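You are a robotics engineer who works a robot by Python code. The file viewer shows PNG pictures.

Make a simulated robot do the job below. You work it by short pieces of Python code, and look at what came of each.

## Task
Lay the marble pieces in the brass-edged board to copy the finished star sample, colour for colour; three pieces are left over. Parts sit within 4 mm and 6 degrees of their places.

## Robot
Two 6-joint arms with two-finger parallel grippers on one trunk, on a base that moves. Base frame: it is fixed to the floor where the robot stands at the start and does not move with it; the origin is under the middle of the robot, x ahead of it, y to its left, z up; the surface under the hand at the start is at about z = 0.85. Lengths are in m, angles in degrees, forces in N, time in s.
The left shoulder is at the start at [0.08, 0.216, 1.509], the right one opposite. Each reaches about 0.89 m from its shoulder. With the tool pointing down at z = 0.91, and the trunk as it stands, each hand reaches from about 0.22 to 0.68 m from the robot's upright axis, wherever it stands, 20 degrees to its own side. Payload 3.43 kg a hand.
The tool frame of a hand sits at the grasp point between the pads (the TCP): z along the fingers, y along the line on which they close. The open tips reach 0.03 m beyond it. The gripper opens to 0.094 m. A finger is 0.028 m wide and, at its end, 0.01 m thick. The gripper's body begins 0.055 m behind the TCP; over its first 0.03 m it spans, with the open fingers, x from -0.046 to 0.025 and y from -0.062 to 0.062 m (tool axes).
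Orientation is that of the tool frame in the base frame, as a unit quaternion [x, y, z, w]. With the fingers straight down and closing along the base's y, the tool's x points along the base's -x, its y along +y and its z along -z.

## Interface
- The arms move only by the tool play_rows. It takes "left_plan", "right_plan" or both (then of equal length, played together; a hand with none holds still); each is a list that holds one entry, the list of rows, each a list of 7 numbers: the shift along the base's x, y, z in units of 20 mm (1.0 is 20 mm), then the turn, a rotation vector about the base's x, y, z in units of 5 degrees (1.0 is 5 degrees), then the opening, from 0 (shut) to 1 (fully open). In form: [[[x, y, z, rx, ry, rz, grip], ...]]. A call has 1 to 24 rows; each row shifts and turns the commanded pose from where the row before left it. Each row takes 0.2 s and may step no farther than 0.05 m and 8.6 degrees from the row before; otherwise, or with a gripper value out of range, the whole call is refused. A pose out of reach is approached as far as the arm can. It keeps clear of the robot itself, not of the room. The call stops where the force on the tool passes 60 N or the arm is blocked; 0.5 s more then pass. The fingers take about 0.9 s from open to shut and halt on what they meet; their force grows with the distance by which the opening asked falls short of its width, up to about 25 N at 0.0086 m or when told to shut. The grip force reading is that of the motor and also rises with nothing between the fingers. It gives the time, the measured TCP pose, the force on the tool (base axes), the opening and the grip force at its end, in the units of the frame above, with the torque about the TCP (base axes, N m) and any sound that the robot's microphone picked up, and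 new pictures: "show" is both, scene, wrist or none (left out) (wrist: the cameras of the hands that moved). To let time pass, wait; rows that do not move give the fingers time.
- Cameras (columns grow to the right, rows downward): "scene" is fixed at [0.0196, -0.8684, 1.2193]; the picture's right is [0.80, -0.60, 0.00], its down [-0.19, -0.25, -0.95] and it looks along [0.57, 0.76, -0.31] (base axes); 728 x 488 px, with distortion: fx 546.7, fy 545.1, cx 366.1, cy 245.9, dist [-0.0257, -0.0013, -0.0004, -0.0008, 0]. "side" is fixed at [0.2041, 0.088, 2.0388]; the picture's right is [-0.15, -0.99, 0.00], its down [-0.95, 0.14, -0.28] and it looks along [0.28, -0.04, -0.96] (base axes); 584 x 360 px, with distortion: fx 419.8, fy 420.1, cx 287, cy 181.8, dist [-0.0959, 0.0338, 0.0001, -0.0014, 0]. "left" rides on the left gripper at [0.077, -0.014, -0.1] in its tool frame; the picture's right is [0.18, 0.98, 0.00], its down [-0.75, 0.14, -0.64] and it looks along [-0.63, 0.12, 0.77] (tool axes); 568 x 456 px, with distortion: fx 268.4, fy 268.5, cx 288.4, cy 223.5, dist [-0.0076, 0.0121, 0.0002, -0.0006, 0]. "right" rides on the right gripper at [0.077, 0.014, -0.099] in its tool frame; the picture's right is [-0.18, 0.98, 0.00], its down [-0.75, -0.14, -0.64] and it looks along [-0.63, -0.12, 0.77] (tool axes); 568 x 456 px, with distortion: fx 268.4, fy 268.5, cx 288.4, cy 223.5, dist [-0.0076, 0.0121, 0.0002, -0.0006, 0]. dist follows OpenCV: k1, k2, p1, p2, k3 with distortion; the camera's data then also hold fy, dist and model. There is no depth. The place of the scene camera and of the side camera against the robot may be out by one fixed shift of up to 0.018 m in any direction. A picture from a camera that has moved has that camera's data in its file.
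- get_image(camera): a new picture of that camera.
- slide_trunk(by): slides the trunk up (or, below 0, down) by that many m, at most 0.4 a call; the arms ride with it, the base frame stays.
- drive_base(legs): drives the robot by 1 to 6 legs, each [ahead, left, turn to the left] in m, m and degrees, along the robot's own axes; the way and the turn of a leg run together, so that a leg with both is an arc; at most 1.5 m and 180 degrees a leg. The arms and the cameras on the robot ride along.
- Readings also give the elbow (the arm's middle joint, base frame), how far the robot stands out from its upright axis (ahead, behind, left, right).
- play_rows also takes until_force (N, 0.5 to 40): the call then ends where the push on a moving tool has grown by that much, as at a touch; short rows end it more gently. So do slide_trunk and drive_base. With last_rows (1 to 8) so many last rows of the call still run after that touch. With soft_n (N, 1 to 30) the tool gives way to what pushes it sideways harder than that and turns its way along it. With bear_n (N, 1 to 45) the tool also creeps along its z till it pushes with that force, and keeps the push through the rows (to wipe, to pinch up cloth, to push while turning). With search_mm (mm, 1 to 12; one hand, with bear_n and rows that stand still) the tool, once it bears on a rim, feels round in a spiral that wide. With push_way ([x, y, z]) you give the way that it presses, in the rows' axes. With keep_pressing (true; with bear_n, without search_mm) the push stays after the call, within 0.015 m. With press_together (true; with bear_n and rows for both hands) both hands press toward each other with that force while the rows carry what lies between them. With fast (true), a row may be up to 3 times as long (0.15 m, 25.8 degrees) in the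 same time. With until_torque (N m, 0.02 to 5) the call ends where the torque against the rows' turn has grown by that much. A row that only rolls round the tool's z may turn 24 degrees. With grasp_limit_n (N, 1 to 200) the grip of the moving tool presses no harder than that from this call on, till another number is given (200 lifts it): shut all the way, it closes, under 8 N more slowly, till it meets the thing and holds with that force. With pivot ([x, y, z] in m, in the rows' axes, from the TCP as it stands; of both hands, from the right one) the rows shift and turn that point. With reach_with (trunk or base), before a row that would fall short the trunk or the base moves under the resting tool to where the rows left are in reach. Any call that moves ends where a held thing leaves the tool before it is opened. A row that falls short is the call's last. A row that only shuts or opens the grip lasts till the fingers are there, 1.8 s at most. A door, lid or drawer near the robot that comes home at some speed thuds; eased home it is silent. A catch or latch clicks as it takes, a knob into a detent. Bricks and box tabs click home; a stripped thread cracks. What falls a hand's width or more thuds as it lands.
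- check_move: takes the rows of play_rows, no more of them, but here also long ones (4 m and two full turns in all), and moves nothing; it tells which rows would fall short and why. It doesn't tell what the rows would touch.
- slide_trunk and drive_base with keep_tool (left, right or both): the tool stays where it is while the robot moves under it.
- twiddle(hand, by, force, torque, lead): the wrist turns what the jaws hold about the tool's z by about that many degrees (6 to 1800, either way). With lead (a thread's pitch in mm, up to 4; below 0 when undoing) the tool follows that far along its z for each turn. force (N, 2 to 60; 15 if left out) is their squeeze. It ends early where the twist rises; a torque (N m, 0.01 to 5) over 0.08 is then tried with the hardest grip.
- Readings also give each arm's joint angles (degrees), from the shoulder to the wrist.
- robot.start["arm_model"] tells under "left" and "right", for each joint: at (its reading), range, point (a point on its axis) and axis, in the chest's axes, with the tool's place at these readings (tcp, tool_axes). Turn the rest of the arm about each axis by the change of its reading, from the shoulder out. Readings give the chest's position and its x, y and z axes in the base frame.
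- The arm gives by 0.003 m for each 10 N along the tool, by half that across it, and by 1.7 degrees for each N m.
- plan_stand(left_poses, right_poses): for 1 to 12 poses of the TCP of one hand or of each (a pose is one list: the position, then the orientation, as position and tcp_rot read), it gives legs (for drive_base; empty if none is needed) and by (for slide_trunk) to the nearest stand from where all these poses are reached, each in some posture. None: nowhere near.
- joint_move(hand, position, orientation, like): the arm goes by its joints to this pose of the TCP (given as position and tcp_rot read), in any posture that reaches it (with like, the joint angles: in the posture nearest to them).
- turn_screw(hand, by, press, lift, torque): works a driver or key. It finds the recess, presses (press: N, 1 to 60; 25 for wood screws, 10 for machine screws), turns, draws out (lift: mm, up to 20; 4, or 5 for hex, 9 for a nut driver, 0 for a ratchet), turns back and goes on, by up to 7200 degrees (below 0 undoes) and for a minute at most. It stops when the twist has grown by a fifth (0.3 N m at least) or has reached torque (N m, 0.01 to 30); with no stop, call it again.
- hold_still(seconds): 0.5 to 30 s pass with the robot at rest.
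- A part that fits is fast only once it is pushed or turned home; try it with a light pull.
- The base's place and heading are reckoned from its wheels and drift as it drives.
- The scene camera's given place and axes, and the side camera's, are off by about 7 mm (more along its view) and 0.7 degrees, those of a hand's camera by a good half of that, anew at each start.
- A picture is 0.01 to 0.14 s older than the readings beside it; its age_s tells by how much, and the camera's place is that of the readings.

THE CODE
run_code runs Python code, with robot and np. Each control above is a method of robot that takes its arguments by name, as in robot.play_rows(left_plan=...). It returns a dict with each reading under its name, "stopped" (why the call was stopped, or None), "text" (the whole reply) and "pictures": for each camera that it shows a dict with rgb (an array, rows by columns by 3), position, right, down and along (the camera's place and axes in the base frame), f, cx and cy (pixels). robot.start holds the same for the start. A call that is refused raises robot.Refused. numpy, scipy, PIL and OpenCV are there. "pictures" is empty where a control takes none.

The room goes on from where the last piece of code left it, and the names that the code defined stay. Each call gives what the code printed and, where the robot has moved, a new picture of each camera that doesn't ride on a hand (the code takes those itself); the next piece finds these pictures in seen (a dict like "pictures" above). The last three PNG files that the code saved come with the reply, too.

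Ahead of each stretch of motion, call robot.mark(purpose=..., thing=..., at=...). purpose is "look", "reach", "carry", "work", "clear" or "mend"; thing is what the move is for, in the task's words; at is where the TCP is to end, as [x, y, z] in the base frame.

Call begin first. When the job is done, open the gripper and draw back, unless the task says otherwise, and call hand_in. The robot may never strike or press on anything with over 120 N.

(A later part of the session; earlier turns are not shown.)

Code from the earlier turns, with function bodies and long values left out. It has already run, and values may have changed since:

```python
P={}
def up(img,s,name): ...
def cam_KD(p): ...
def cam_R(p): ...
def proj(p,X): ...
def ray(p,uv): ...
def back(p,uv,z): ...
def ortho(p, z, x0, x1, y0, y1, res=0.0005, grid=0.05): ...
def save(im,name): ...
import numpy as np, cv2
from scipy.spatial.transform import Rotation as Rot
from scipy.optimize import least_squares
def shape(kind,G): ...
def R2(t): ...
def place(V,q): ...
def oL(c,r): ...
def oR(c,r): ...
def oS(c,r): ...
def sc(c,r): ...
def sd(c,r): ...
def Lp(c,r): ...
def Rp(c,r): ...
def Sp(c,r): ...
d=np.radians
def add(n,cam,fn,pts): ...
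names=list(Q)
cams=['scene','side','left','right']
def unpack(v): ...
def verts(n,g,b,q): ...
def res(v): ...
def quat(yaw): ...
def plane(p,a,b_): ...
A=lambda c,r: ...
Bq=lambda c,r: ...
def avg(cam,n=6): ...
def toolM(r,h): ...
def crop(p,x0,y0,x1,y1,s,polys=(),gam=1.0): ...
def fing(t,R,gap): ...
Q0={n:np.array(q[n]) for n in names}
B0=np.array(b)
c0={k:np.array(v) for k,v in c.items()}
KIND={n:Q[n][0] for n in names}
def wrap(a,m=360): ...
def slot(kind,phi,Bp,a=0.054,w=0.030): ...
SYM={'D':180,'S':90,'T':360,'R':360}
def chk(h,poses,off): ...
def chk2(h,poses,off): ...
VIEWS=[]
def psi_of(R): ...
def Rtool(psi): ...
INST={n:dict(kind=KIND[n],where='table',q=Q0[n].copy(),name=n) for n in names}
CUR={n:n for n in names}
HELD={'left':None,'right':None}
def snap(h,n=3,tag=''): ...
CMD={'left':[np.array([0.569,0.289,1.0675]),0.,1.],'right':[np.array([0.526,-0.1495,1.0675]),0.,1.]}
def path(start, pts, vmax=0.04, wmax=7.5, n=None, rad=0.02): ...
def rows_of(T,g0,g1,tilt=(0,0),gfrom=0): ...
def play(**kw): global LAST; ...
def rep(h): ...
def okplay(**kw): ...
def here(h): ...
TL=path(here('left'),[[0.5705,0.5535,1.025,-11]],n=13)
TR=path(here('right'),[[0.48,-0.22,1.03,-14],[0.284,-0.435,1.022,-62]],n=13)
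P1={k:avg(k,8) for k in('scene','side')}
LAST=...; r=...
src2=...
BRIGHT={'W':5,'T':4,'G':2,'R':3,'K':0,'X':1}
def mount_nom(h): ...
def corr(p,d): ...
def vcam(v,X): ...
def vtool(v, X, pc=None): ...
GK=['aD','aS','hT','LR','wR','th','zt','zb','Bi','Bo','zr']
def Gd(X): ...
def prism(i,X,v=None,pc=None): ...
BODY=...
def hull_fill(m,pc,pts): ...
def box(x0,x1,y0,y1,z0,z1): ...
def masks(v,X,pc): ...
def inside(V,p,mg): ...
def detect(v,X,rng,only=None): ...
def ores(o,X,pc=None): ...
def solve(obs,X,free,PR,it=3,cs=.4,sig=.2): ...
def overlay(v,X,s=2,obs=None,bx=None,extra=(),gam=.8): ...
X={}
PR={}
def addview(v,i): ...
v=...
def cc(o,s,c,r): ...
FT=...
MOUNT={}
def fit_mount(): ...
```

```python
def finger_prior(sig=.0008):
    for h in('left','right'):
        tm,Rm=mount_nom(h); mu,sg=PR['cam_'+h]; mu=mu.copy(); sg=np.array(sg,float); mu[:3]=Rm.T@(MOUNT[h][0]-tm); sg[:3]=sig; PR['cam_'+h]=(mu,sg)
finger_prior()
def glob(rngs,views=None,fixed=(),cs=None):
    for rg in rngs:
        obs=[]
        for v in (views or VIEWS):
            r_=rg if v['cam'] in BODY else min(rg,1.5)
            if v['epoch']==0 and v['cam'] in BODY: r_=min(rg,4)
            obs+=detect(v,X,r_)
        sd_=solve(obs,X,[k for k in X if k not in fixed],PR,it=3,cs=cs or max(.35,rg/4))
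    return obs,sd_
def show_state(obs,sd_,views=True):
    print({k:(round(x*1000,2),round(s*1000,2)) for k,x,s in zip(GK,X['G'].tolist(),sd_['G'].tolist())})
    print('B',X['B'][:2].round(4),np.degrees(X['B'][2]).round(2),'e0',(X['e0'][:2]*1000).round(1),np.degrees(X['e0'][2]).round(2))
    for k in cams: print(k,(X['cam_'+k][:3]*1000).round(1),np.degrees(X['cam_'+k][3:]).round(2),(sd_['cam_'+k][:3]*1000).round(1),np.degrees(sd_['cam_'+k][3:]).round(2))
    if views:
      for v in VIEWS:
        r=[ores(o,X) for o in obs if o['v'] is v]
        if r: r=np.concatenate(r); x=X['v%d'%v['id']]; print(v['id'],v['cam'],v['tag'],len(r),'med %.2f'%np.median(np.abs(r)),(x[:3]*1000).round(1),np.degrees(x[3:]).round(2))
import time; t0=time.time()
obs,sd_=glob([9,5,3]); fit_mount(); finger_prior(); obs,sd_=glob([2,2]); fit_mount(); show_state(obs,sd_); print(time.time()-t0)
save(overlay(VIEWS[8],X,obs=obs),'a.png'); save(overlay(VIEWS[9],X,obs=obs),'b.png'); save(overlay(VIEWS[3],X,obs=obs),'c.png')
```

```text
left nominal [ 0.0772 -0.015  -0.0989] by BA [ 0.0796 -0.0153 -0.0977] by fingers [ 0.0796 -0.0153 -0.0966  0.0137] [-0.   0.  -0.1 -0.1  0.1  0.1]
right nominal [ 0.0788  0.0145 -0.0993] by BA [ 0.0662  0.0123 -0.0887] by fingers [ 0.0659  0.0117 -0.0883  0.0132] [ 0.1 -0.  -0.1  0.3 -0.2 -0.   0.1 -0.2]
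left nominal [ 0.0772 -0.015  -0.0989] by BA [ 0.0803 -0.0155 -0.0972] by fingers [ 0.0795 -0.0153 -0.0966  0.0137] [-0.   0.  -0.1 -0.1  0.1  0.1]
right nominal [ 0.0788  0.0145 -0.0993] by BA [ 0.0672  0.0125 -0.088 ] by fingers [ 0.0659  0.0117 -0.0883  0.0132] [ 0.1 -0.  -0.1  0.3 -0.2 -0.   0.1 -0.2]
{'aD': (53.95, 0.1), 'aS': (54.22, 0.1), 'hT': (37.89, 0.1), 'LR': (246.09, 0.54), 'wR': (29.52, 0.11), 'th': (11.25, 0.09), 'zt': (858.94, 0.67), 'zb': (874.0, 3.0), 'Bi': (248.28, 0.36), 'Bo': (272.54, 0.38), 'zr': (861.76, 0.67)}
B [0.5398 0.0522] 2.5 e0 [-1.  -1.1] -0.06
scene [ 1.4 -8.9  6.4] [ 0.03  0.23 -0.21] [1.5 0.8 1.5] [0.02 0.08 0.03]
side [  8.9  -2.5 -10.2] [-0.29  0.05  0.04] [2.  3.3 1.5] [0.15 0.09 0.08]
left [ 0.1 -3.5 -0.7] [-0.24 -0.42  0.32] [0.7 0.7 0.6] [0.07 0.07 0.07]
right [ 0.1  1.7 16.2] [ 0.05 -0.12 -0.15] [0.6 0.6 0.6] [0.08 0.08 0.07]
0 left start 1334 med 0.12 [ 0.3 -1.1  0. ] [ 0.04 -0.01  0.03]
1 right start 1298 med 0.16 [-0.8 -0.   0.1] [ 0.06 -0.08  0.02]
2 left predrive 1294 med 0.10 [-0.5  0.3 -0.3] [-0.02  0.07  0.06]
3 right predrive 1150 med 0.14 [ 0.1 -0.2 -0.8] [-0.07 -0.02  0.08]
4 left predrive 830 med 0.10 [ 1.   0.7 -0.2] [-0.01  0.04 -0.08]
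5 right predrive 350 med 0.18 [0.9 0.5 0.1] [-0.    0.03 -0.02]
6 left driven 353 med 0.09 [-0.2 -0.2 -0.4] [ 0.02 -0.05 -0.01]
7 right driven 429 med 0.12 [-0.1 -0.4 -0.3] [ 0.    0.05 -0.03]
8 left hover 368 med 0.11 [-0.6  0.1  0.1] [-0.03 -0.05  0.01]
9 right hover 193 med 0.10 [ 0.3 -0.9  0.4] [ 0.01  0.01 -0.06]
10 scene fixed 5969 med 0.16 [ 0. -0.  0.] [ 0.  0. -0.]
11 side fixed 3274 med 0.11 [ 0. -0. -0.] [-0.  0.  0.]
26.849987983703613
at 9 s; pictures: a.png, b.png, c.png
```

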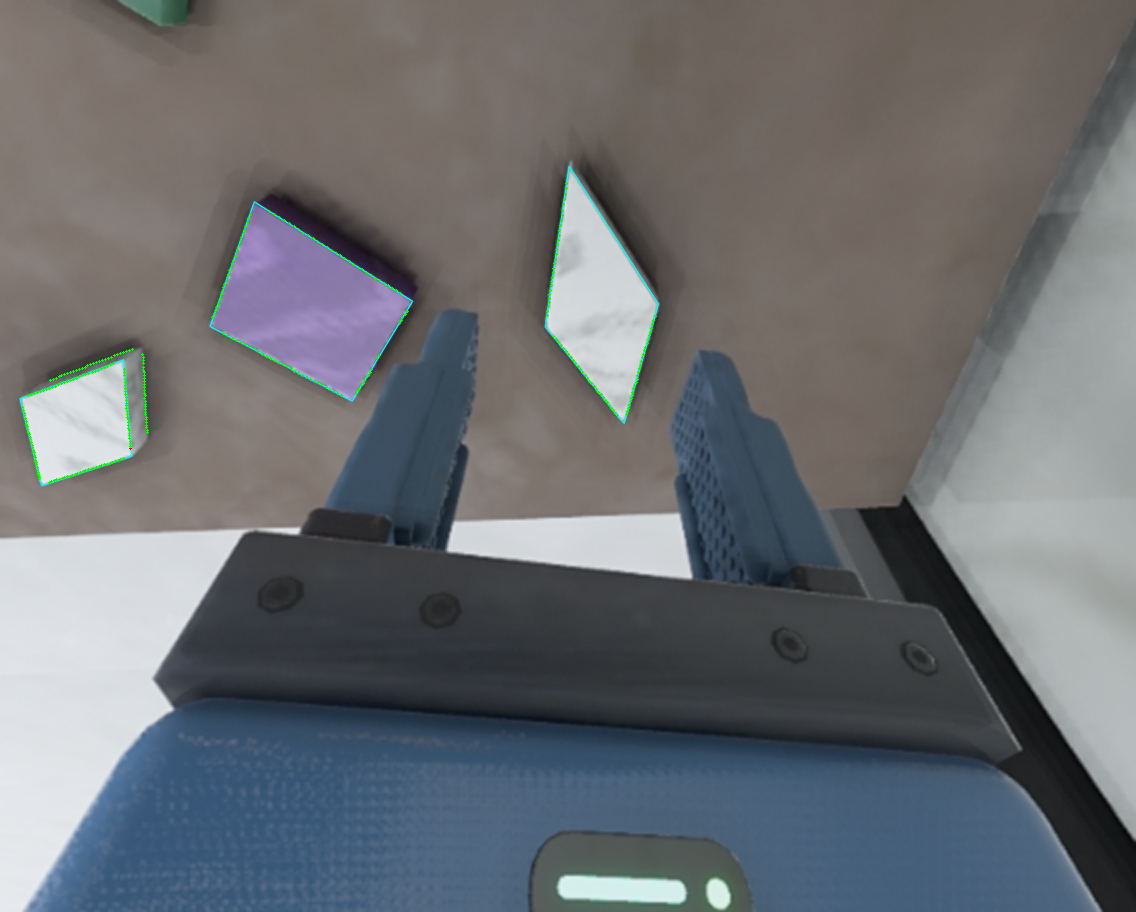

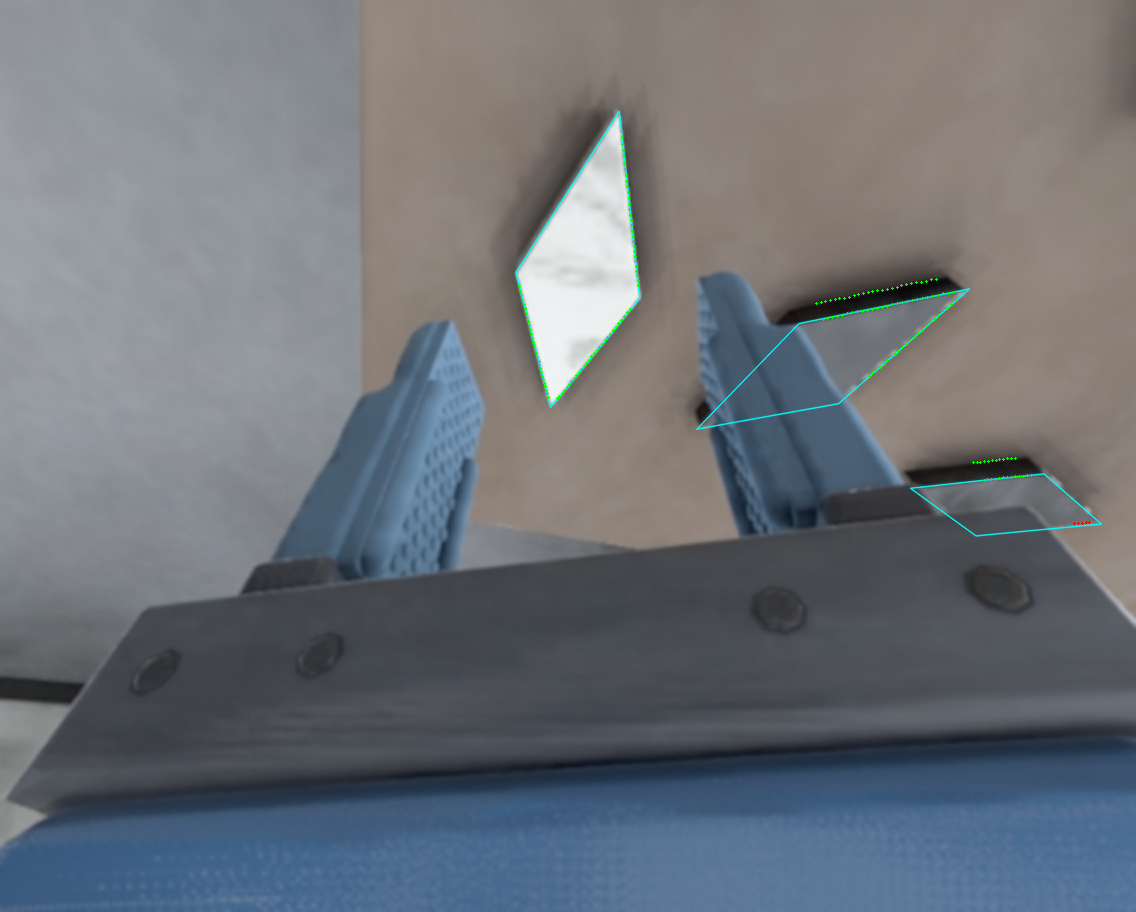

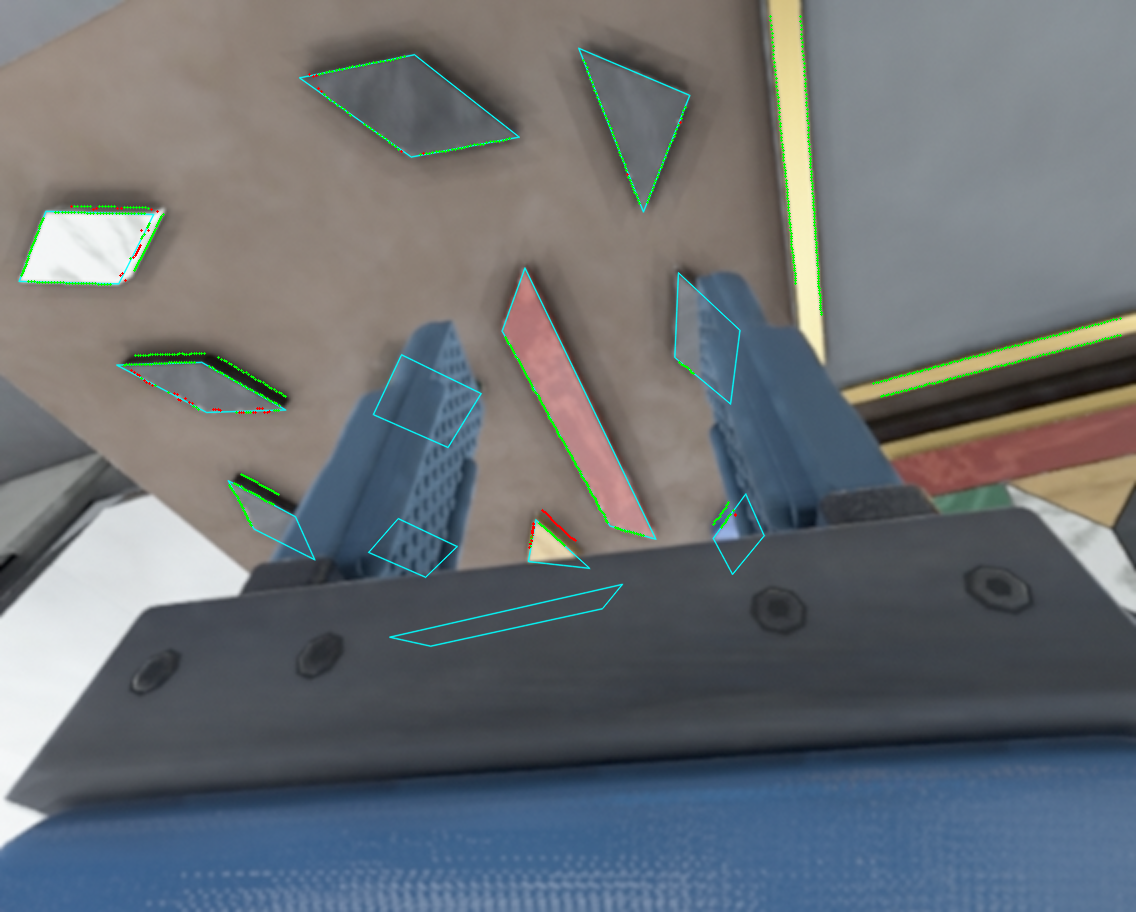

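```python
EST={}; DR={}
for h,i in(('left',8),('right',9)):
    EST[h]=list(vtool(VIEWS[i],X)); DR[h]=[EST[h][0].copy(),psi_of(EST[h][1])]
GRIP={'left':.62,'right':.62}
def est(h): return np.r_[EST[h][0],psi_of(EST[h][1])]
def tilt_fix(h):
    z=EST[h][1][:,2]; return np.degrees(np.cross(z,[0,0,-1.]))[:2]
def apply(h,rows):
    t,R=EST[h]
    for r in rows:
        t=t+np.array(r[:3])*.02; R=Rot.from_rotvec(np.radians(np.array(r[3:6])*5)).as_matrix()@R
        DR[h][0]=DR[h][0]+np.array(r[:3])*.02; DR[h][1]+=r[5]*5
    EST[h]=[t,R]; GRIP[h]=rows[-1][6]
def run(h,rows,**kw):
    r=okplay(**{h+'_plan':[rows]},**kw); apply(h,rows); return r
def go(h,pts,grip=None,level=False,gfrom=0,vmax=.04,n=None,rad=.02,**kw):
    T=path(est(h),pts,vmax=vmax,n=n,rad=rad); g1=GRIP[h] if grip is None else grip
    return run(h,rows_of(T,GRIP[h],g1,tilt_fix(h) if level else (0,0),gfrom),**kw)
def look(h,tag,free=(),rngs=(5,3,2,1.5),n=3,only=None,quiet=False):
    v=snap(h,n=n,tag=tag); addview(v,len(VIEWS)-1); v['dr']=[DR[h][0].copy(),DR[h][1]]; v['pred']=[EST[h][0].copy(),EST[h][1].copy()]
    return refit(v,free,rngs,only,quiet)
def refit(v,free=(),rngs=(5,3,2,1.5),only=None,quiet=False,setest=True):
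    h=v['cam']; k='v%d'%v['id']; fr=[k]+list(free); pr={k:PR[k]}
    for i in free:
        w=INST[i]['where']
        pr[i]=PR[i] if w!='table' else (X[i].copy(),[.001,.001,d(1)])
    for rg in rngs:
        ob=detect(v,X,rg,only); s=solve(ob,X,fr,pr,it=3,cs=max(.35,rg/4))
    v['obs']=ob; t,R=vtool(v,X)
    if setest: EST[h]=[t,R]
    if not quiet:
        r=np.concatenate([ores(o,X) for o in ob]) if ob else np.zeros(1)
        print(v['id'],h,v['tag'],'tool',t.round(4),'psi %.2f'%psi_of(R),'tilt',np.degrees(R[:2,2]).round(2),'| vs pred',((t-v['pred'][0])*1000).round(1),'%.2f'%wrap(psi_of(R)-psi_of(v['pred'][1])),'| vs reading',((t-v['t'])*1000).round(1),'| n',len(r),'med %.2f'%np.median(np.abs(r)),'sd',(s[k][:3]*1000).round(2))
        for i in free:
            x=X[i]
            if INST[i]['where']=='hand': print('   ',i,'xy',(x[:2]*1000).round(2),'yaw %.2f'%np.degrees(x[2]),'depth %.2f'%((x[3]+.03)*1000),'tilt',np.degrees(x[4:]).round(2),'sd',(s[i][[0,1,3]]*1000).round(2),np.degrees(s[i][[2,4,5]]).round(2))
    return v
GOFF={}
def grasp_pose(n,psi0,depth):
    x=X[n]; th=np.degrees(x[2]); k=KIND[n]
    cand={'D':[th+22.5,th-22.5],'S':[th,th+90],'T':[th+90],'R':[th+90]}[k]
    dl=[wrap(c_-psi0,180) for c_ in cand]; psi=psi0+dl[int(np.argmin(np.abs(dl)))]
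    return np.r_[x[:2],Gd(X)['zt']-depth+.03,psi]
def taken(h,n):
    t,R=EST[h]; ps_=np.radians(psi_of(R)); x=X[n]; i=n+'h'
    INST[i]=dict(kind=KIND[n],where='hand',name=n); CUR[n]=i; HELD[h]=i
    X[i]=np.r_[R2(-ps_)@(x[:2]-t[:2]),x[2]-ps_,Gd(X)['zt']-t[2],0,0]
    PR[i]=(X[i].copy(),np.array([.002,.002,d(2),.001,d(.7),d(.7)]))
gp=grasp_pose('W2',-11,.005); print(est('left').round(4),gp.round(4),tilt_fix('left'))
robot.mark(purpose='reach',thing='white marble diamond',at=gp[:3].tolist())
go('left',[np.r_[gp[:2],gp[2]+.02,gp[3]],gp],level=True,vmax=.02); rep('left')
v=look('left','at W2',['W2']); print((grasp_pose('W2',-11,.005)-est('left')).round(4))
save(overlay(v,X,obs=v['obs']),'a.png')
```

```text
[  0.7405   0.5414   0.9401 -10.915 ] [  0.7475   0.5479   0.8839 -10.6578] [0.24548044 0.04030009]
Traceback (most recent call last):
  File "code16", line 52, in <module>
    go('left',[np.r_[gp[:2],gp[2]+.02,gp[3]],gp],level=True,vmax=.02); rep('left')
    ~~^^^^^^^^^^^^^^^^^^^^^^^^^^^^^^^^^^^^^^^^^^^^^^^^^^^^^^^^^^^^^^^
  File "code16", line 19, in go
    return run(h,rows_of(T,GRIP[h],g1,tilt_fix(h) if level else (0,0),gfrom),**kw)
  File "code16", line 16, in run
    r=okplay(**{h+'_plan':[rows]},**kw); apply(h,rows); return r
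  File "code12", line 4, in okplay
    if 'short' in t: raise RuntimeError(t)
                     ^^^^^^^^^^^^^^^^^^^^^
RuntimeError: left hand would fall short: row 5 (row 5: the arm is stretched; short by 0.011 m and 0.0 degrees; the last pose is in reach with the trunk moved by -0.15 m; with reach_with the robot looks for a place from which the rows are in reach)
at 9 s; pictures: scene, side
```

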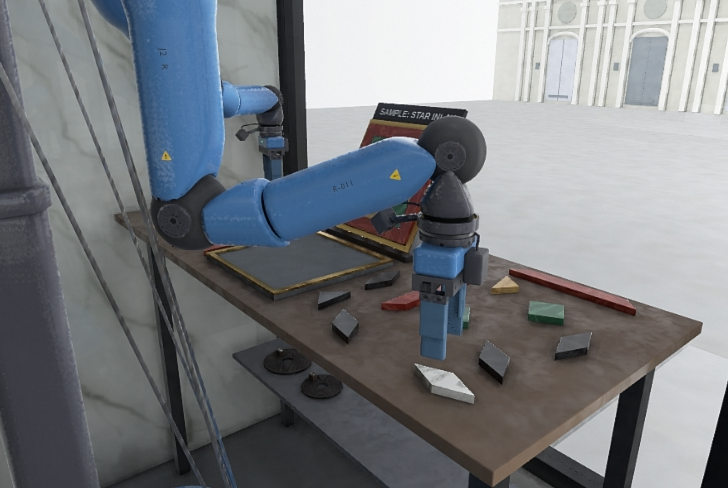

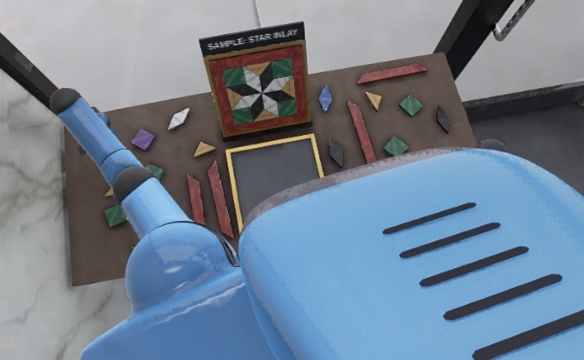

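```python
def trunk(by,**kw):
    global LAST
    r=robot.slide_trunk(by=by,**kw); LAST=r
    if r['stopped']: print('STOPPED',r['stopped'])
    for h in EST:
        if kw.get('keep_tool') in(h,'both'): continue
        EST[h][0]=EST[h][0]+[0,0,by]; DR[h][0]=DR[h][0]+[0,0,by]
def go2(pl,pr_,gl=None,gr=None,level=False,n=None,vmax=.04,**kw):
    if n is None: n=max(len(path(est('left'),pl,vmax=vmax)),len(path(est('right'),pr_,vmax=vmax)))-1
    R_={}
    for h,p,g_ in(('left',pl,gl),('right',pr_,gr)):
        R_[h]=rows_of(path(est(h),p,n=n),GRIP[h],GRIP[h] if g_ is None else g_,tilt_fix(h) if level else (0,0))
    r=okplay(left_plan=[R_['left']],right_plan=[R_['right']],**kw)
    for h in R_: apply(h,R_[h])
    return r
robot.mark(purpose='reach',thing='white marble diamonds',at=gp[:3].tolist())
trunk(-0.035)
look('left','low W2',['W2']); look('right','low W4',['W4'])
gl=grasp_pose('W2',-11,.005); gr=grasp_pose('W4',-62,.005)
go2([np.r_[gl[:2],gl[2]+.011,gl[3]],gl],[np.r_[gr[:2],gr[2]+.011,gr[3]],gr],level=True,n=5)
for h,n,ps_ in(('left','W2',-11),('right','W4',-62)):
    rep(h); v=look(h,'at '+n,[n]); print((grasp_pose(n,ps_,.005)-est(h)).round(4)); save(overlay(v,X,obs=v['obs'],s=3,bx=(100,60,470,330)),h+'.png')
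```

```text
12 left low W2 tool [0.7402 0.5413 0.9057] psi -10.88 tilt [ 0.06 -0.16] | vs pred [-0.3 -0.1  0.6] 0.04 | vs reading [-0.7 -0.7  2.1] | n 348 med 0.13 sd [0.19 0.23 0.21]
13 right low W4 tool [ 0.4551 -0.4419  0.904 ] psi -62.33 tilt [ 0.4  -0.04] | vs pred [0.9 1.5 0.5] 0.07 | vs reading [0.6 3.1 0.7] | n 216 med 0.12 sd [0.37 0.25 0.26]
left [0.7504 0.5479 0.8827] psi -10.21 tilt [-0.13 -0.22] gap 0.0578 gf 0.1 F [-0.1, -0.2, 0.0] cmd [0.5705 0.5535 1.025 ] -11.0
14 left at W2 tool [0.7479 0.5475 0.884 ] psi -10.48 tilt [ 0.05 -0.17] | vs pred [ 0.3 -0.6  0.1] 0.07 | vs reading [-2.5 -0.4  1.3] | n 240 med 0.11 sd [0.26 0.24 0.2 ]
[ 0.00e+00  9.00e-04 -1.00e-04 -2.87e-01]
right [ 0.4577 -0.451   0.8838] psi -62.93 tilt [-0.14  0.22] gap 0.058 gf 0.2 F [0.2, -0.1, 0.3] cmd [ 0.284 -0.435  1.022] -62.0
15 right at W4 tool [ 0.4569 -0.4472  0.8844] psi -62.97 tilt [-0.06  0.21] | vs pred [0.3 0.2 0.4] -0.07 | vs reading [-0.8  3.8  0.6] | n 228 med 0.11 sd [0.35 0.22 0.21]
[-0.0007 -0.     -0.0004 -0.0605]
at 12 s; pictures: scene, side, left.png, right.png
```

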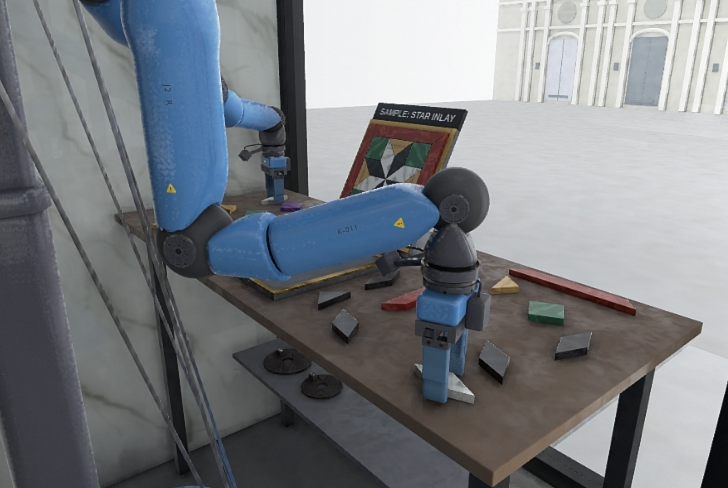

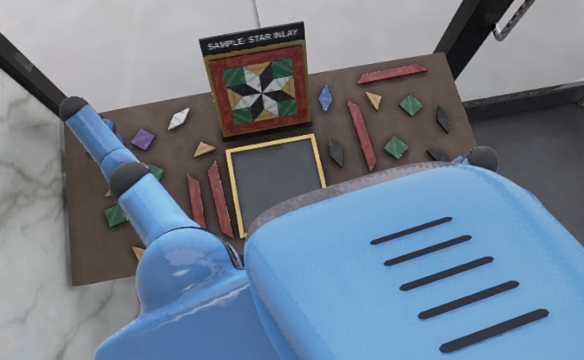

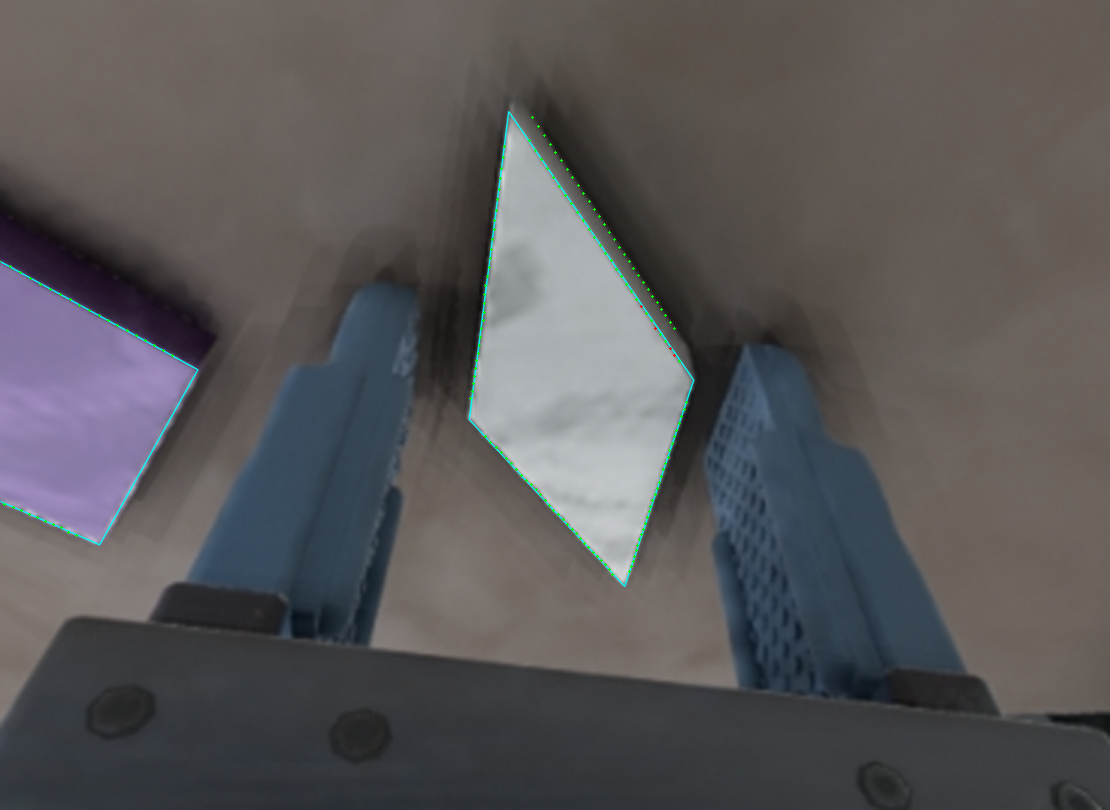

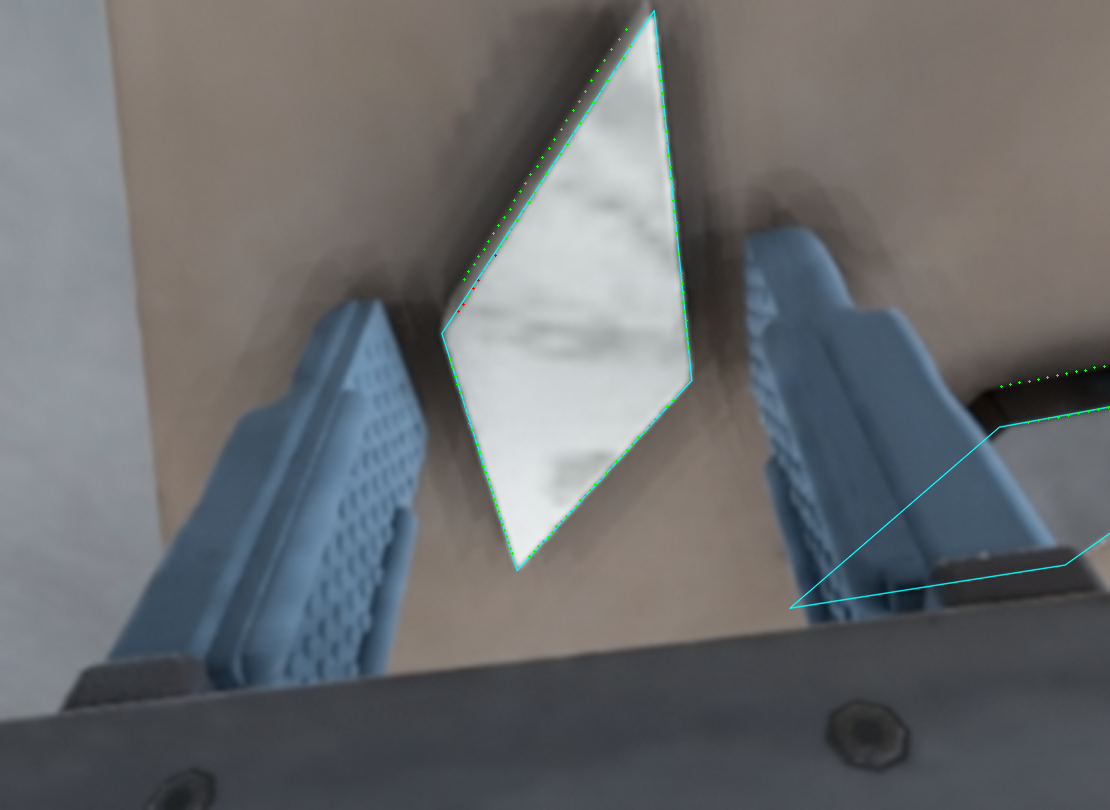

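```python
Z=[0,0,0,0,0,0]
robot.mark(purpose='reach',thing='white marble diamonds',at=est('left')[:3].tolist())
r=play(left_plan=[[Z+[0]]],right_plan=[[Z+[0]]],grasp_limit_n=14); GRIP={'left':0,'right':0}
for h,n in(('left','W2'),('right','W4')): rep(h); taken(h,n); look(h,'shut '+n,[n+'h'])
if min(LAST['left_finger_gap'],LAST['right_finger_gap'])>.03:
    robot.mark(purpose='carry',thing='white marble diamonds',at=[0.586,0.073,0.895])
    trunk(0.04)
    for h,n in(('left','W2'),('right','W4')):
        rep(h); v=look(h,'lifted '+n,[n+'h']); save(overlay(v,X,obs=v['obs'],s=3,bx=(100,60,470,330)),h+'.png')
```

```text
left [0.7485 0.548  0.8831] psi -10.21 tilt [-0.13 -0.22] gap 0.0373 gf 14.2 F [0.8, -0.3, 0.6] cmd [0.5705 0.5535 1.025 ] -11.0
16 left shut W2 tool [0.7484 0.5468 0.8829] psi -10.45 tilt [-0.04 -0.26] | vs pred [ 0.5 -0.7 -1.1] 0.03 | vs reading [-0.1 -1.2 -0.2] | n 205 med 0.11 sd [0.3  0.27 0.34]
    W2h xy [-0.33 -0.02] yaw 22.49 depth 5.25 tilt [0.66 0.34] sd [0.2  0.06 0.42] [0.1  0.47 0.46]
right [ 0.4562 -0.4512  0.8837] psi -62.93 tilt [-0.14  0.22] gap 0.0376 gf 11.6 F [0.3, 1.6, 1.0] cmd [ 0.284 -0.435  1.022] -62.0
17 right shut W4 tool [ 0.456  -0.4476  0.8846] psi -62.82 tilt [-0.04  0.32] | vs pred [-0.9 -0.3  0.2] 0.15 | vs reading [-0.2  3.6  0.9] | n 220 med 0.15 sd [0.48 0.24 0.5 ]
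    W4h xy [-0.14 -0.42] yaw -22.79 depth 4.43 tilt [-0.41  0.07] sd [0.13 0.05 0.35] [0.09 0.46 0.46]
left [0.7495 0.5479 0.9232] psi -10.21 tilt [-0.13 -0.22] gap 0.0373 gf 15.2 F [-1.1, 0.2, -0.6] cmd [0.5705 0.5535 1.025 ] -11.0
18 left lifted W2 tool [0.749  0.547  0.9226] psi -10.33 tilt [-0.09 -0.25] | vs pred [ 0.6  0.1 -0.3] 0.12 | vs reading [-0.5 -0.9 -0.6] | n 309 med 0.15 sd [0.23 0.31 0.34]
    W2h xy [0.04 0.  ] yaw 22.58 depth 4.99 tilt [0.8  0.57] sd [0.22 0.06 0.46] [0.11 0.5  0.5 ]
right [ 0.4575 -0.4515  0.9219] psi -62.93 tilt [-0.2   0.12] gap 0.0376 gf 12.2 F [-0.5, 0.0, -0.9] cmd [ 0.284 -0.435  1.022] -62.0
19 right lifted W4 tool [ 0.4566 -0.4485  0.9225] psi -62.89 tilt [-0.17  0.21] | vs pred [ 0.6 -0.9 -2.1] -0.07 | vs reading [-0.9  3.   0.6] | n 265 med 0.10 sd [0.29 0.28 0.38]
    W4h xy [-0.07 -0.42] yaw -22.74 depth 4.40 tilt [-0.51  0.25] sd [0.13 0.05 0.35] [0.09 0.46 0.46]
at 15 s; pictures: scene, side, left.png, right.png
```

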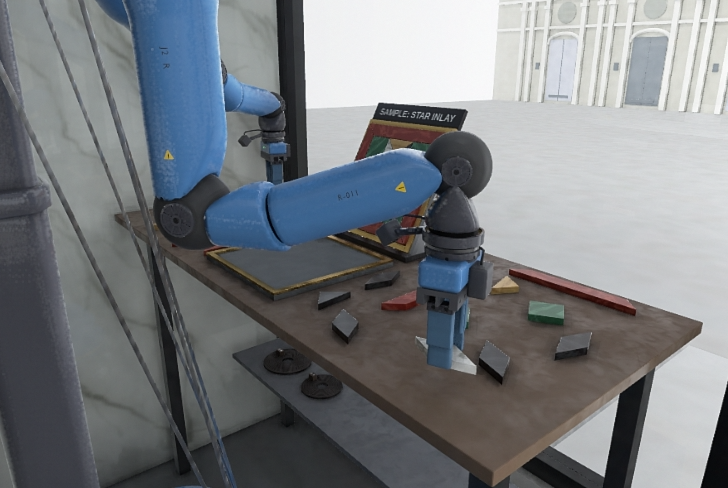

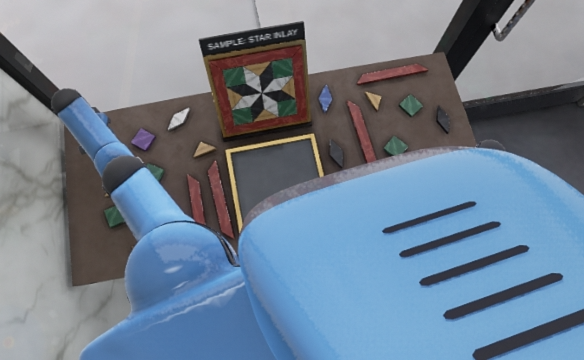

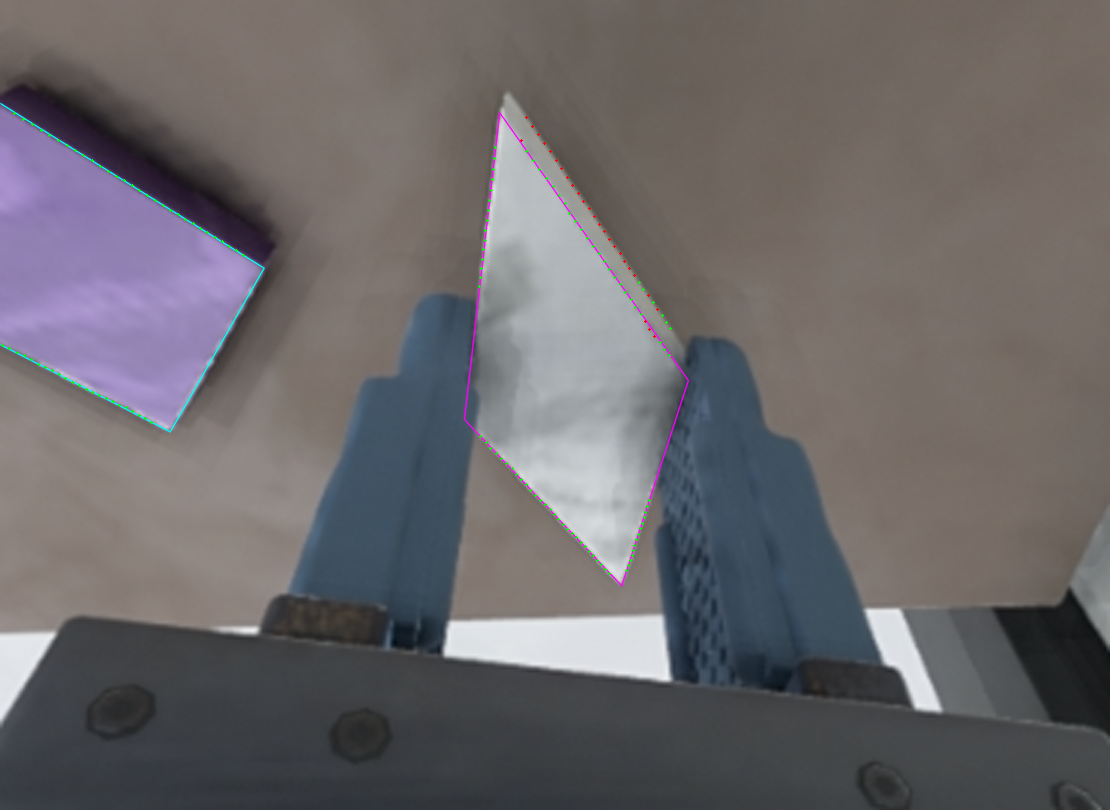

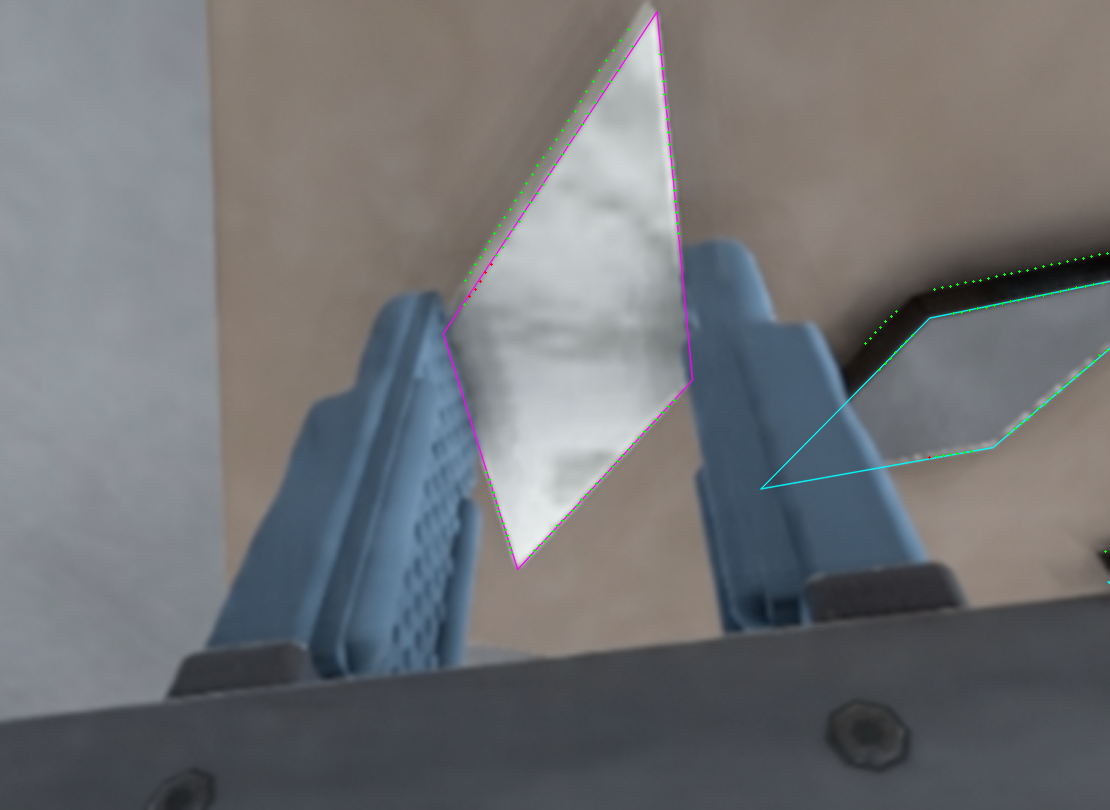

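```python
def tri(obs_):
    A=np.zeros((3,3)); b_=np.zeros(3)
    for p,uv in obs_:
        r=ray(p,uv)[0]; M=np.eye(3)-np.outer(r,r); A+=M; b_+=M@p['position']
    return np.linalg.solve(A,b_)
ps,pd=vcam(VIEWS[10],X),vcam(VIEWS[11],X)
SP=[tri([(ps,sc(*a)),(pd,sd(*b_))]) for a,b_ in(((835,41),(598,118)),((1102,60),(910,66)),((690,404),(668,412)),((922,487),(934,368)))]
print(np.round(SP,3))
SP=np.array(SP); SN=np.cross(SP[1]-SP[0],SP[2]-SP[0]); SN/=np.linalg.norm(SN); SN*=-np.sign(SN[0])
SAMP=np.array([SP[2]+(SP[3]-SP[2])*a+(SP[0]-SP[2])*b_ for a in np.linspace(0,1,30) for b_ in np.linspace(0,1,30)])
HB=[(-.015,.015,-.05,.05,-.055,.03),(-.046,.025,-.062,.062,-.09,-.055),(-.075,.11,-.05,.05,-.17,-.08),(-.055,.055,-.055,.055,-.26,-.09)]
def boxdist(Pn,b_):
    lo=np.array(b_[0::2]); hi=np.array(b_[1::2]); return np.linalg.norm(np.maximum(0,np.maximum(lo-Pn,Pn-hi)),axis=1).min()
def handpts(q):
    return np.concatenate([np.stack(np.meshgrid(*[np.linspace(b_[2*i],b_[2*i+1],5) for i in range(3)]),-1).reshape(-1,3) for b_ in HB])@Rtool(q[3]).T+q[:3]
def clear(h,T):
    o='left' if h=='right' else 'right'; OP=handpts(est(o)); ds=[];do=[]
    for q_ in T:
        R=Rtool(q_[3]); bs=list(HB)
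        if HELD[h]:
            e={'D':(.05,.03),'S':(.03,.03),'T':(.04,.02),'R':(.125,.016)}[INST[HELD[h]]['kind']]; bs.append((-e[0],e[0],-e[1],e[1],.025,.038))
        ds.append(min(boxdist((SAMP-q_[:3])@R,b_) for b_ in bs)); do.append(min(boxdist((OP-q_[:3])@R,b_) for b_ in bs))
    return min(ds),min(do)
def go(h,pts,grip=None,level=False,gfrom=0,vmax=.04,n=None,rad=.02,pre=[],post=[],**kw):
    T=path(est(h),pts,vmax=vmax,n=n,rad=rad); g1=GRIP[h] if grip is None else grip
    ds,do=clear(h,T)
    if ds<.012 or do<.03: raise RuntimeError('too near: sample %.3f other hand %.3f'%(ds,do))
    return run(h,pre+rows_of(T,pre[-1][6] if pre else GRIP[h],g1,tilt_fix(h) if level else (0,0),gfrom)+post,**kw)
AW=[0.055,0.030]
def place_pose(h,phi,ztop,out=0.,dq=(0,0,0)):
    i=HELD[h]; x=X[i]; k=INST[i]['kind']; s=slot(k,phi,X['B'],*AW)+dq; ps0=est(h)[3]
    psi=ps0+wrap(np.degrees(s[2]-x[2])-ps0,SYM[k]); ph=np.radians(phi)+X['B'][2]
    return np.r_[s[:2]+out*np.array([np.cos(ph),np.sin(ph)])-R2(np.radians(psi))@x[:2],ztop-x[3],psi]
for n in('W2h','W4h'): PR[n][1][4:]=d(.25)
X['G'][7]=0.870; PR['G'][0][7]=0.870
pp=place_pose('left',22.5,0.885); print(pp)
robot.mark(purpose='carry',thing='white marble diamond',at=place_pose('left',22.5,0.87)[:3].tolist())
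go('left',[[0.62,0.27,0.927,-3],np.r_[pp[:2],0.922,pp[3]],pp],rad=.08); rep('left')
v=look('left','over 22',['W2h']); save(overlay(v,X,obs=v['obs']),'a.png')
```

```text
[[ 0.863  0.202  1.143]
 [ 0.878 -0.069  1.143]
 [ 0.711  0.198  0.864]
 [ 0.717 -0.077  0.869]]
[0.58578467 0.07370981 0.91001455 2.41940103]
left [0.5845 0.0725 0.91  ] psi 1.95 tilt [-0.23 -0.  ] gap 0.0373 gf 14.9 F [-0.6, 0.4, -0.4] cmd [0.5705 0.5535 1.025 ] -11.0
20 left over 22 tool [0.5829 0.073  0.9094] psi 1.96 tilt [-0.13  0.06] | vs pred [-2.9 -0.7 -0.7] -0.46 | vs reading [-1.6  0.5 -0.6] | n 1085 med 0.16 sd [0.11 0.13 0.08]
    W2h xy [0.19 0.03] yaw 22.61 depth 4.70 tilt [0.13 0.05] sd [0.18 0.06 0.31] [0.09 0.24 0.24]
at 18 s; pictures: scene, side, a.png
```

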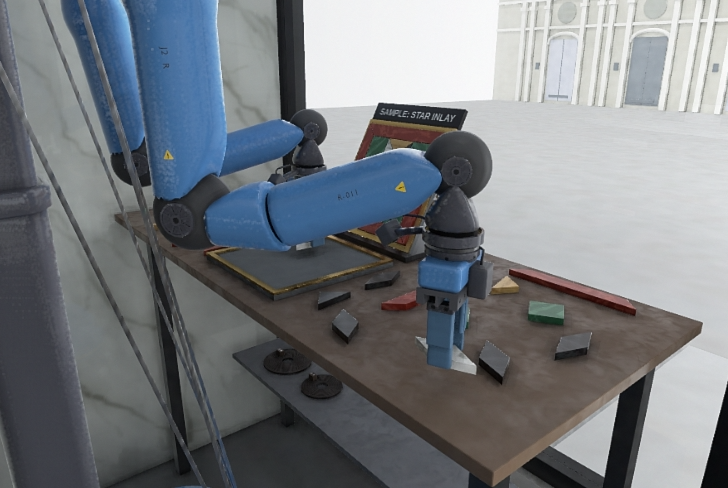

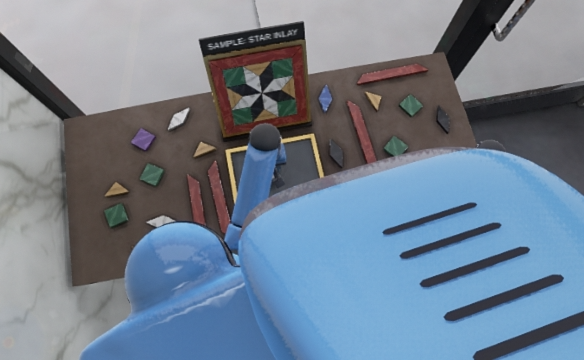

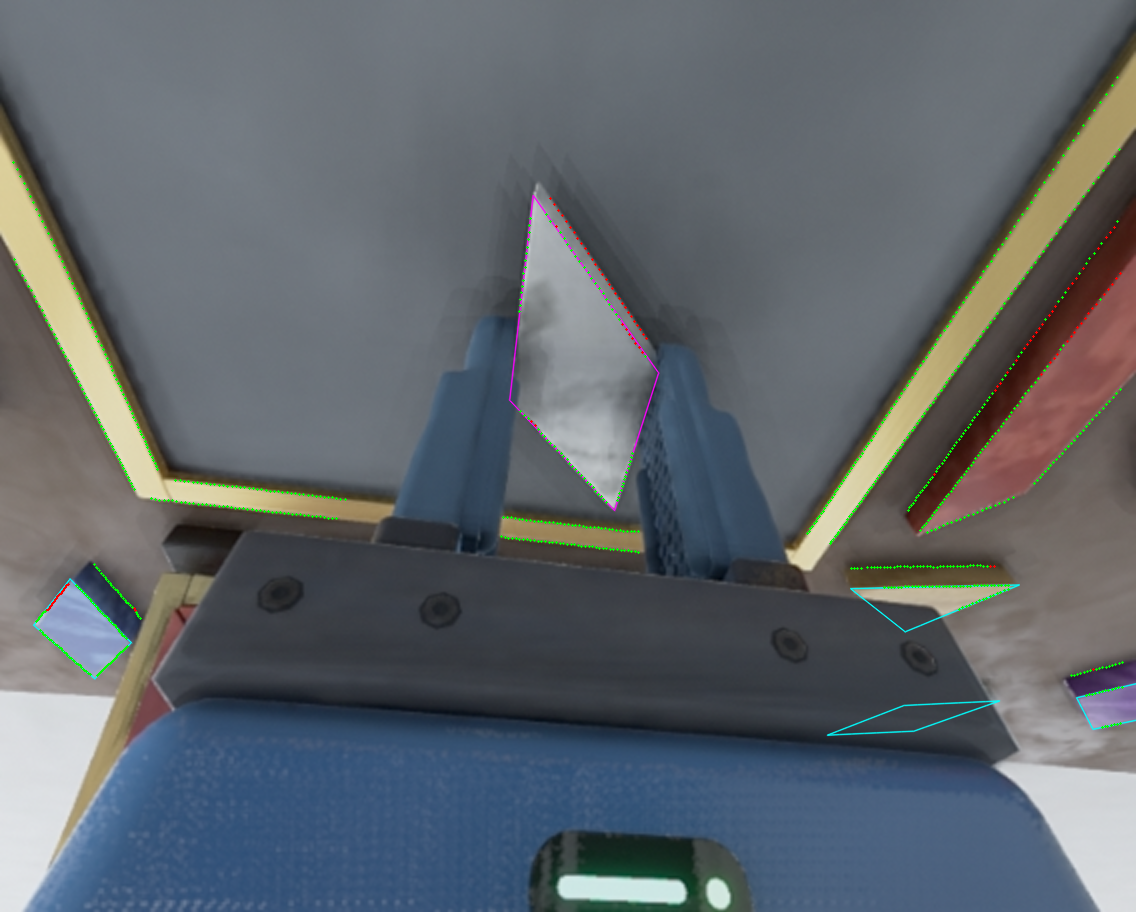

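```python
for n in names: PR[n]=(X[n].copy(),np.array([.002,.002,d(1)]))
PR['B']=(X['B'].copy(),np.array([.001,.001,d(.2)]))
def hv(): return [v for v in VIEWS if v['cam'] in BODY and not v.get('bad')]
FIX=['cam_scene','cam_side','v10','v11']
obs,sd_=glob([2,1.5],hv(),FIX); fit_mount(); show_state(obs,sd_)
print(sd_['B'])
for h,i in(('left',20),('right',19)): refit(VIEWS[i],[HELD[h]],rngs=(1.5,))
save(crop(vcam(VIEWS[20],X),0,150,200,290,7,gam=.7),'a.png')
```

```text
left nominal [ 0.0769 -0.0149 -0.0985] by BA [ 0.0804 -0.0155 -0.097 ] by fingers [ 0.0798 -0.0153 -0.0965  0.0138] [-0.   0.1 -0.1 -0.2  0.1  0.1]
right nominal [ 0.0788  0.0144 -0.0995] by BA [ 0.0684  0.012  -0.088 ] by fingers [ 0.0662  0.0114 -0.0882  0.0132] [ 0.1  0.1 -0.1  0.4 -0.2 -0.1  0.1 -0.3]
{'aD': (53.85, 0.08), 'aS': (54.24, 0.07), 'hT': (37.91, 0.09), 'LR': (246.0, 0.67), 'wR': (29.35, 0.09), 'th': (11.24, 0.07), 'zt': (858.93, 0.6), 'zb': (870.0, 3.0), 'Bi': (248.73, 0.44), 'Bo': (272.8, 0.46), 'zr': (861.61, 0.6)}
B [0.54  0.052] 2.49 e0 [-0.4 -1.1] -0.05
Traceback (most recent call last):
  File "code20", line 6, in <module>
    obs,sd_=glob([2,1.5],hv(),FIX); fit_mount(); show_state(obs,sd_)
                                                 ~~~~~~~~~~^^^^^^^^^
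  File "code15", line 18, in show_state
    for k in cams: print(k,(X['cam_'+k][:3]*1000).round(1),np.degrees(X['cam_'+k][3:]).round(2),(sd_['cam_'+k][:3]*1000).round(1),np.degrees(sd_['cam_'+k][3:]).round(2))
                                                                                                 ~~~^^^^^^^^^^
KeyError: 'cam_scene'
at 18 s; pictures: none, as the robot has not moved
```

```python
cams=['left','right']
show_state(obs,sd_); print(sd_['B'])
for h,i in(('left',20),('right',19)): refit(VIEWS[i],[HELD[h]],rngs=(1.5,))
save(crop(vcam(VIEWS[20],X),0,150,200,290,7,gam=.7),'a.png')
```

```text
{'aD': (53.85, 0.08), 'aS': (54.24, 0.07), 'hT': (37.91, 0.09), 'LR': (246.0, 0.67), 'wR': (29.35, 0.09), 'th': (11.24, 0.07), 'zt': (858.93, 0.6), 'zb': (870.0, 3.0), 'Bi': (248.73, 0.44), 'Bo': (272.8, 0.46), 'zr': (861.61, 0.6)}
B [0.54  0.052] 2.49 e0 [-0.4 -1.1] -0.05
left [ 0.1 -3.6 -1.2] [-0.29 -0.43  0.33] [0.5 0.5 0.5] [0.05 0.05 0.05]
right [-0.5  0.9 15.7] [-0.05 -0.03 -0.07] [0.5 0.6 0.5] [0.08 0.07 0.07]
0 left start 1329 med 0.11 [ 0.5 -1.2  0. ] [ 0.06 -0.02  0.03]
1 right start 1282 med 0.16 [-0.9 -0.   0.2] [ 0.06 -0.12 -0.01]
2 left predrive 1290 med 0.09 [-0.3  0.1 -0.3] [0.   0.05 0.07]
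3 right predrive 1145 med 0.16 [-0.2 -0.3 -0.5] [-0.08 -0.04  0.05]
4 left predrive 827 med 0.10 [ 1.2  0.6 -0.1] [-0.    0.05 -0.06]
5 right predrive 333 med 0.19 [1.1 0.4 0.5] [ 0.03 -0.01  0.01]
6 left driven 353 med 0.09 [ 0.1  0.3 -0. ] [-0.01 -0.05  0.03]
7 right driven 420 med 0.13 [ 0.4 -0.4  0.9] [-0.    0.01  0.04]
8 left hover 368 med 0.09 [-0.2  0.6  0.8] [-0.04 -0.06  0.04]
9 right hover 192 med 0.10 [ 1.  -0.7  1.8] [ 0.01 -0.02 -0.  ]
12 left low W2 332 med 0.13 [-0.3 -0.1  0. ] [ 0.   -0.03  0.03]
13 right low W4 218 med 0.12 [-1.3  0.2 -2.2] [-0.01  0.06  0.03]
14 left at W2 239 med 0.10 [ 0.  -0.6 -0.9] [-0.02  0.04 -0.02]
15 right at W4 227 med 0.13 [-0.7 -0.5 -0.6] [ 0.    0.07 -0.1 ]
16 left shut W2 205 med 0.13 [ 0.2 -0.4 -0.6] [ 0.   -0.01 -0.  ]
17 right shut W4 221 med 0.15 [ 0.2 -0.7 -1.2] [0.01 0.05 0.01]
18 left lifted W2 309 med 0.13 [ 0.   0.5 -0.4] [-0.02  0.04 -0.07]
19 right lifted W4 267 med 0.11 [0.1 0.4 0.2] [-0.01 -0.   -0.02]
20 left over 22 1086 med 0.10 [-1.2 -0.   0.4] [ 0.02 -0.04 -0.02]
[0.00043099 0.0003564  0.00093565]
20 left over 22 tool [0.583  0.0729 0.9094] psi 2.01 tilt [-0.17  0.03] | vs pred [-2.7 -0.8 -0.6] -0.41 | vs reading [-1.5  0.4 -0.6] | n 1087 med 0.10 sd [0.1  0.12 0.08]
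    W2h xy [-0.06 -0.01] yaw 22.52 depth 5.03 tilt [0.13 0.04] sd [0.18 0.06 0.31] [0.09 0.24 0.24]
19 right lifted W4 tool [ 0.4566 -0.4488  0.922 ] psi -62.88 tilt [-0.24  0.16] | vs pred [ 0.7 -1.2 -2.6] -0.06 | vs reading [-0.9  2.7  0.1] | n 266 med 0.11 sd [0.29 0.28 0.38]
    W4h xy [-0.21 -0.45] yaw -22.74 depth 4.57 tilt [-0.09  0.02] sd [0.12 0.05 0.25] [0.07 0.23 0.23]
at 18 s; pictures: a.png
```

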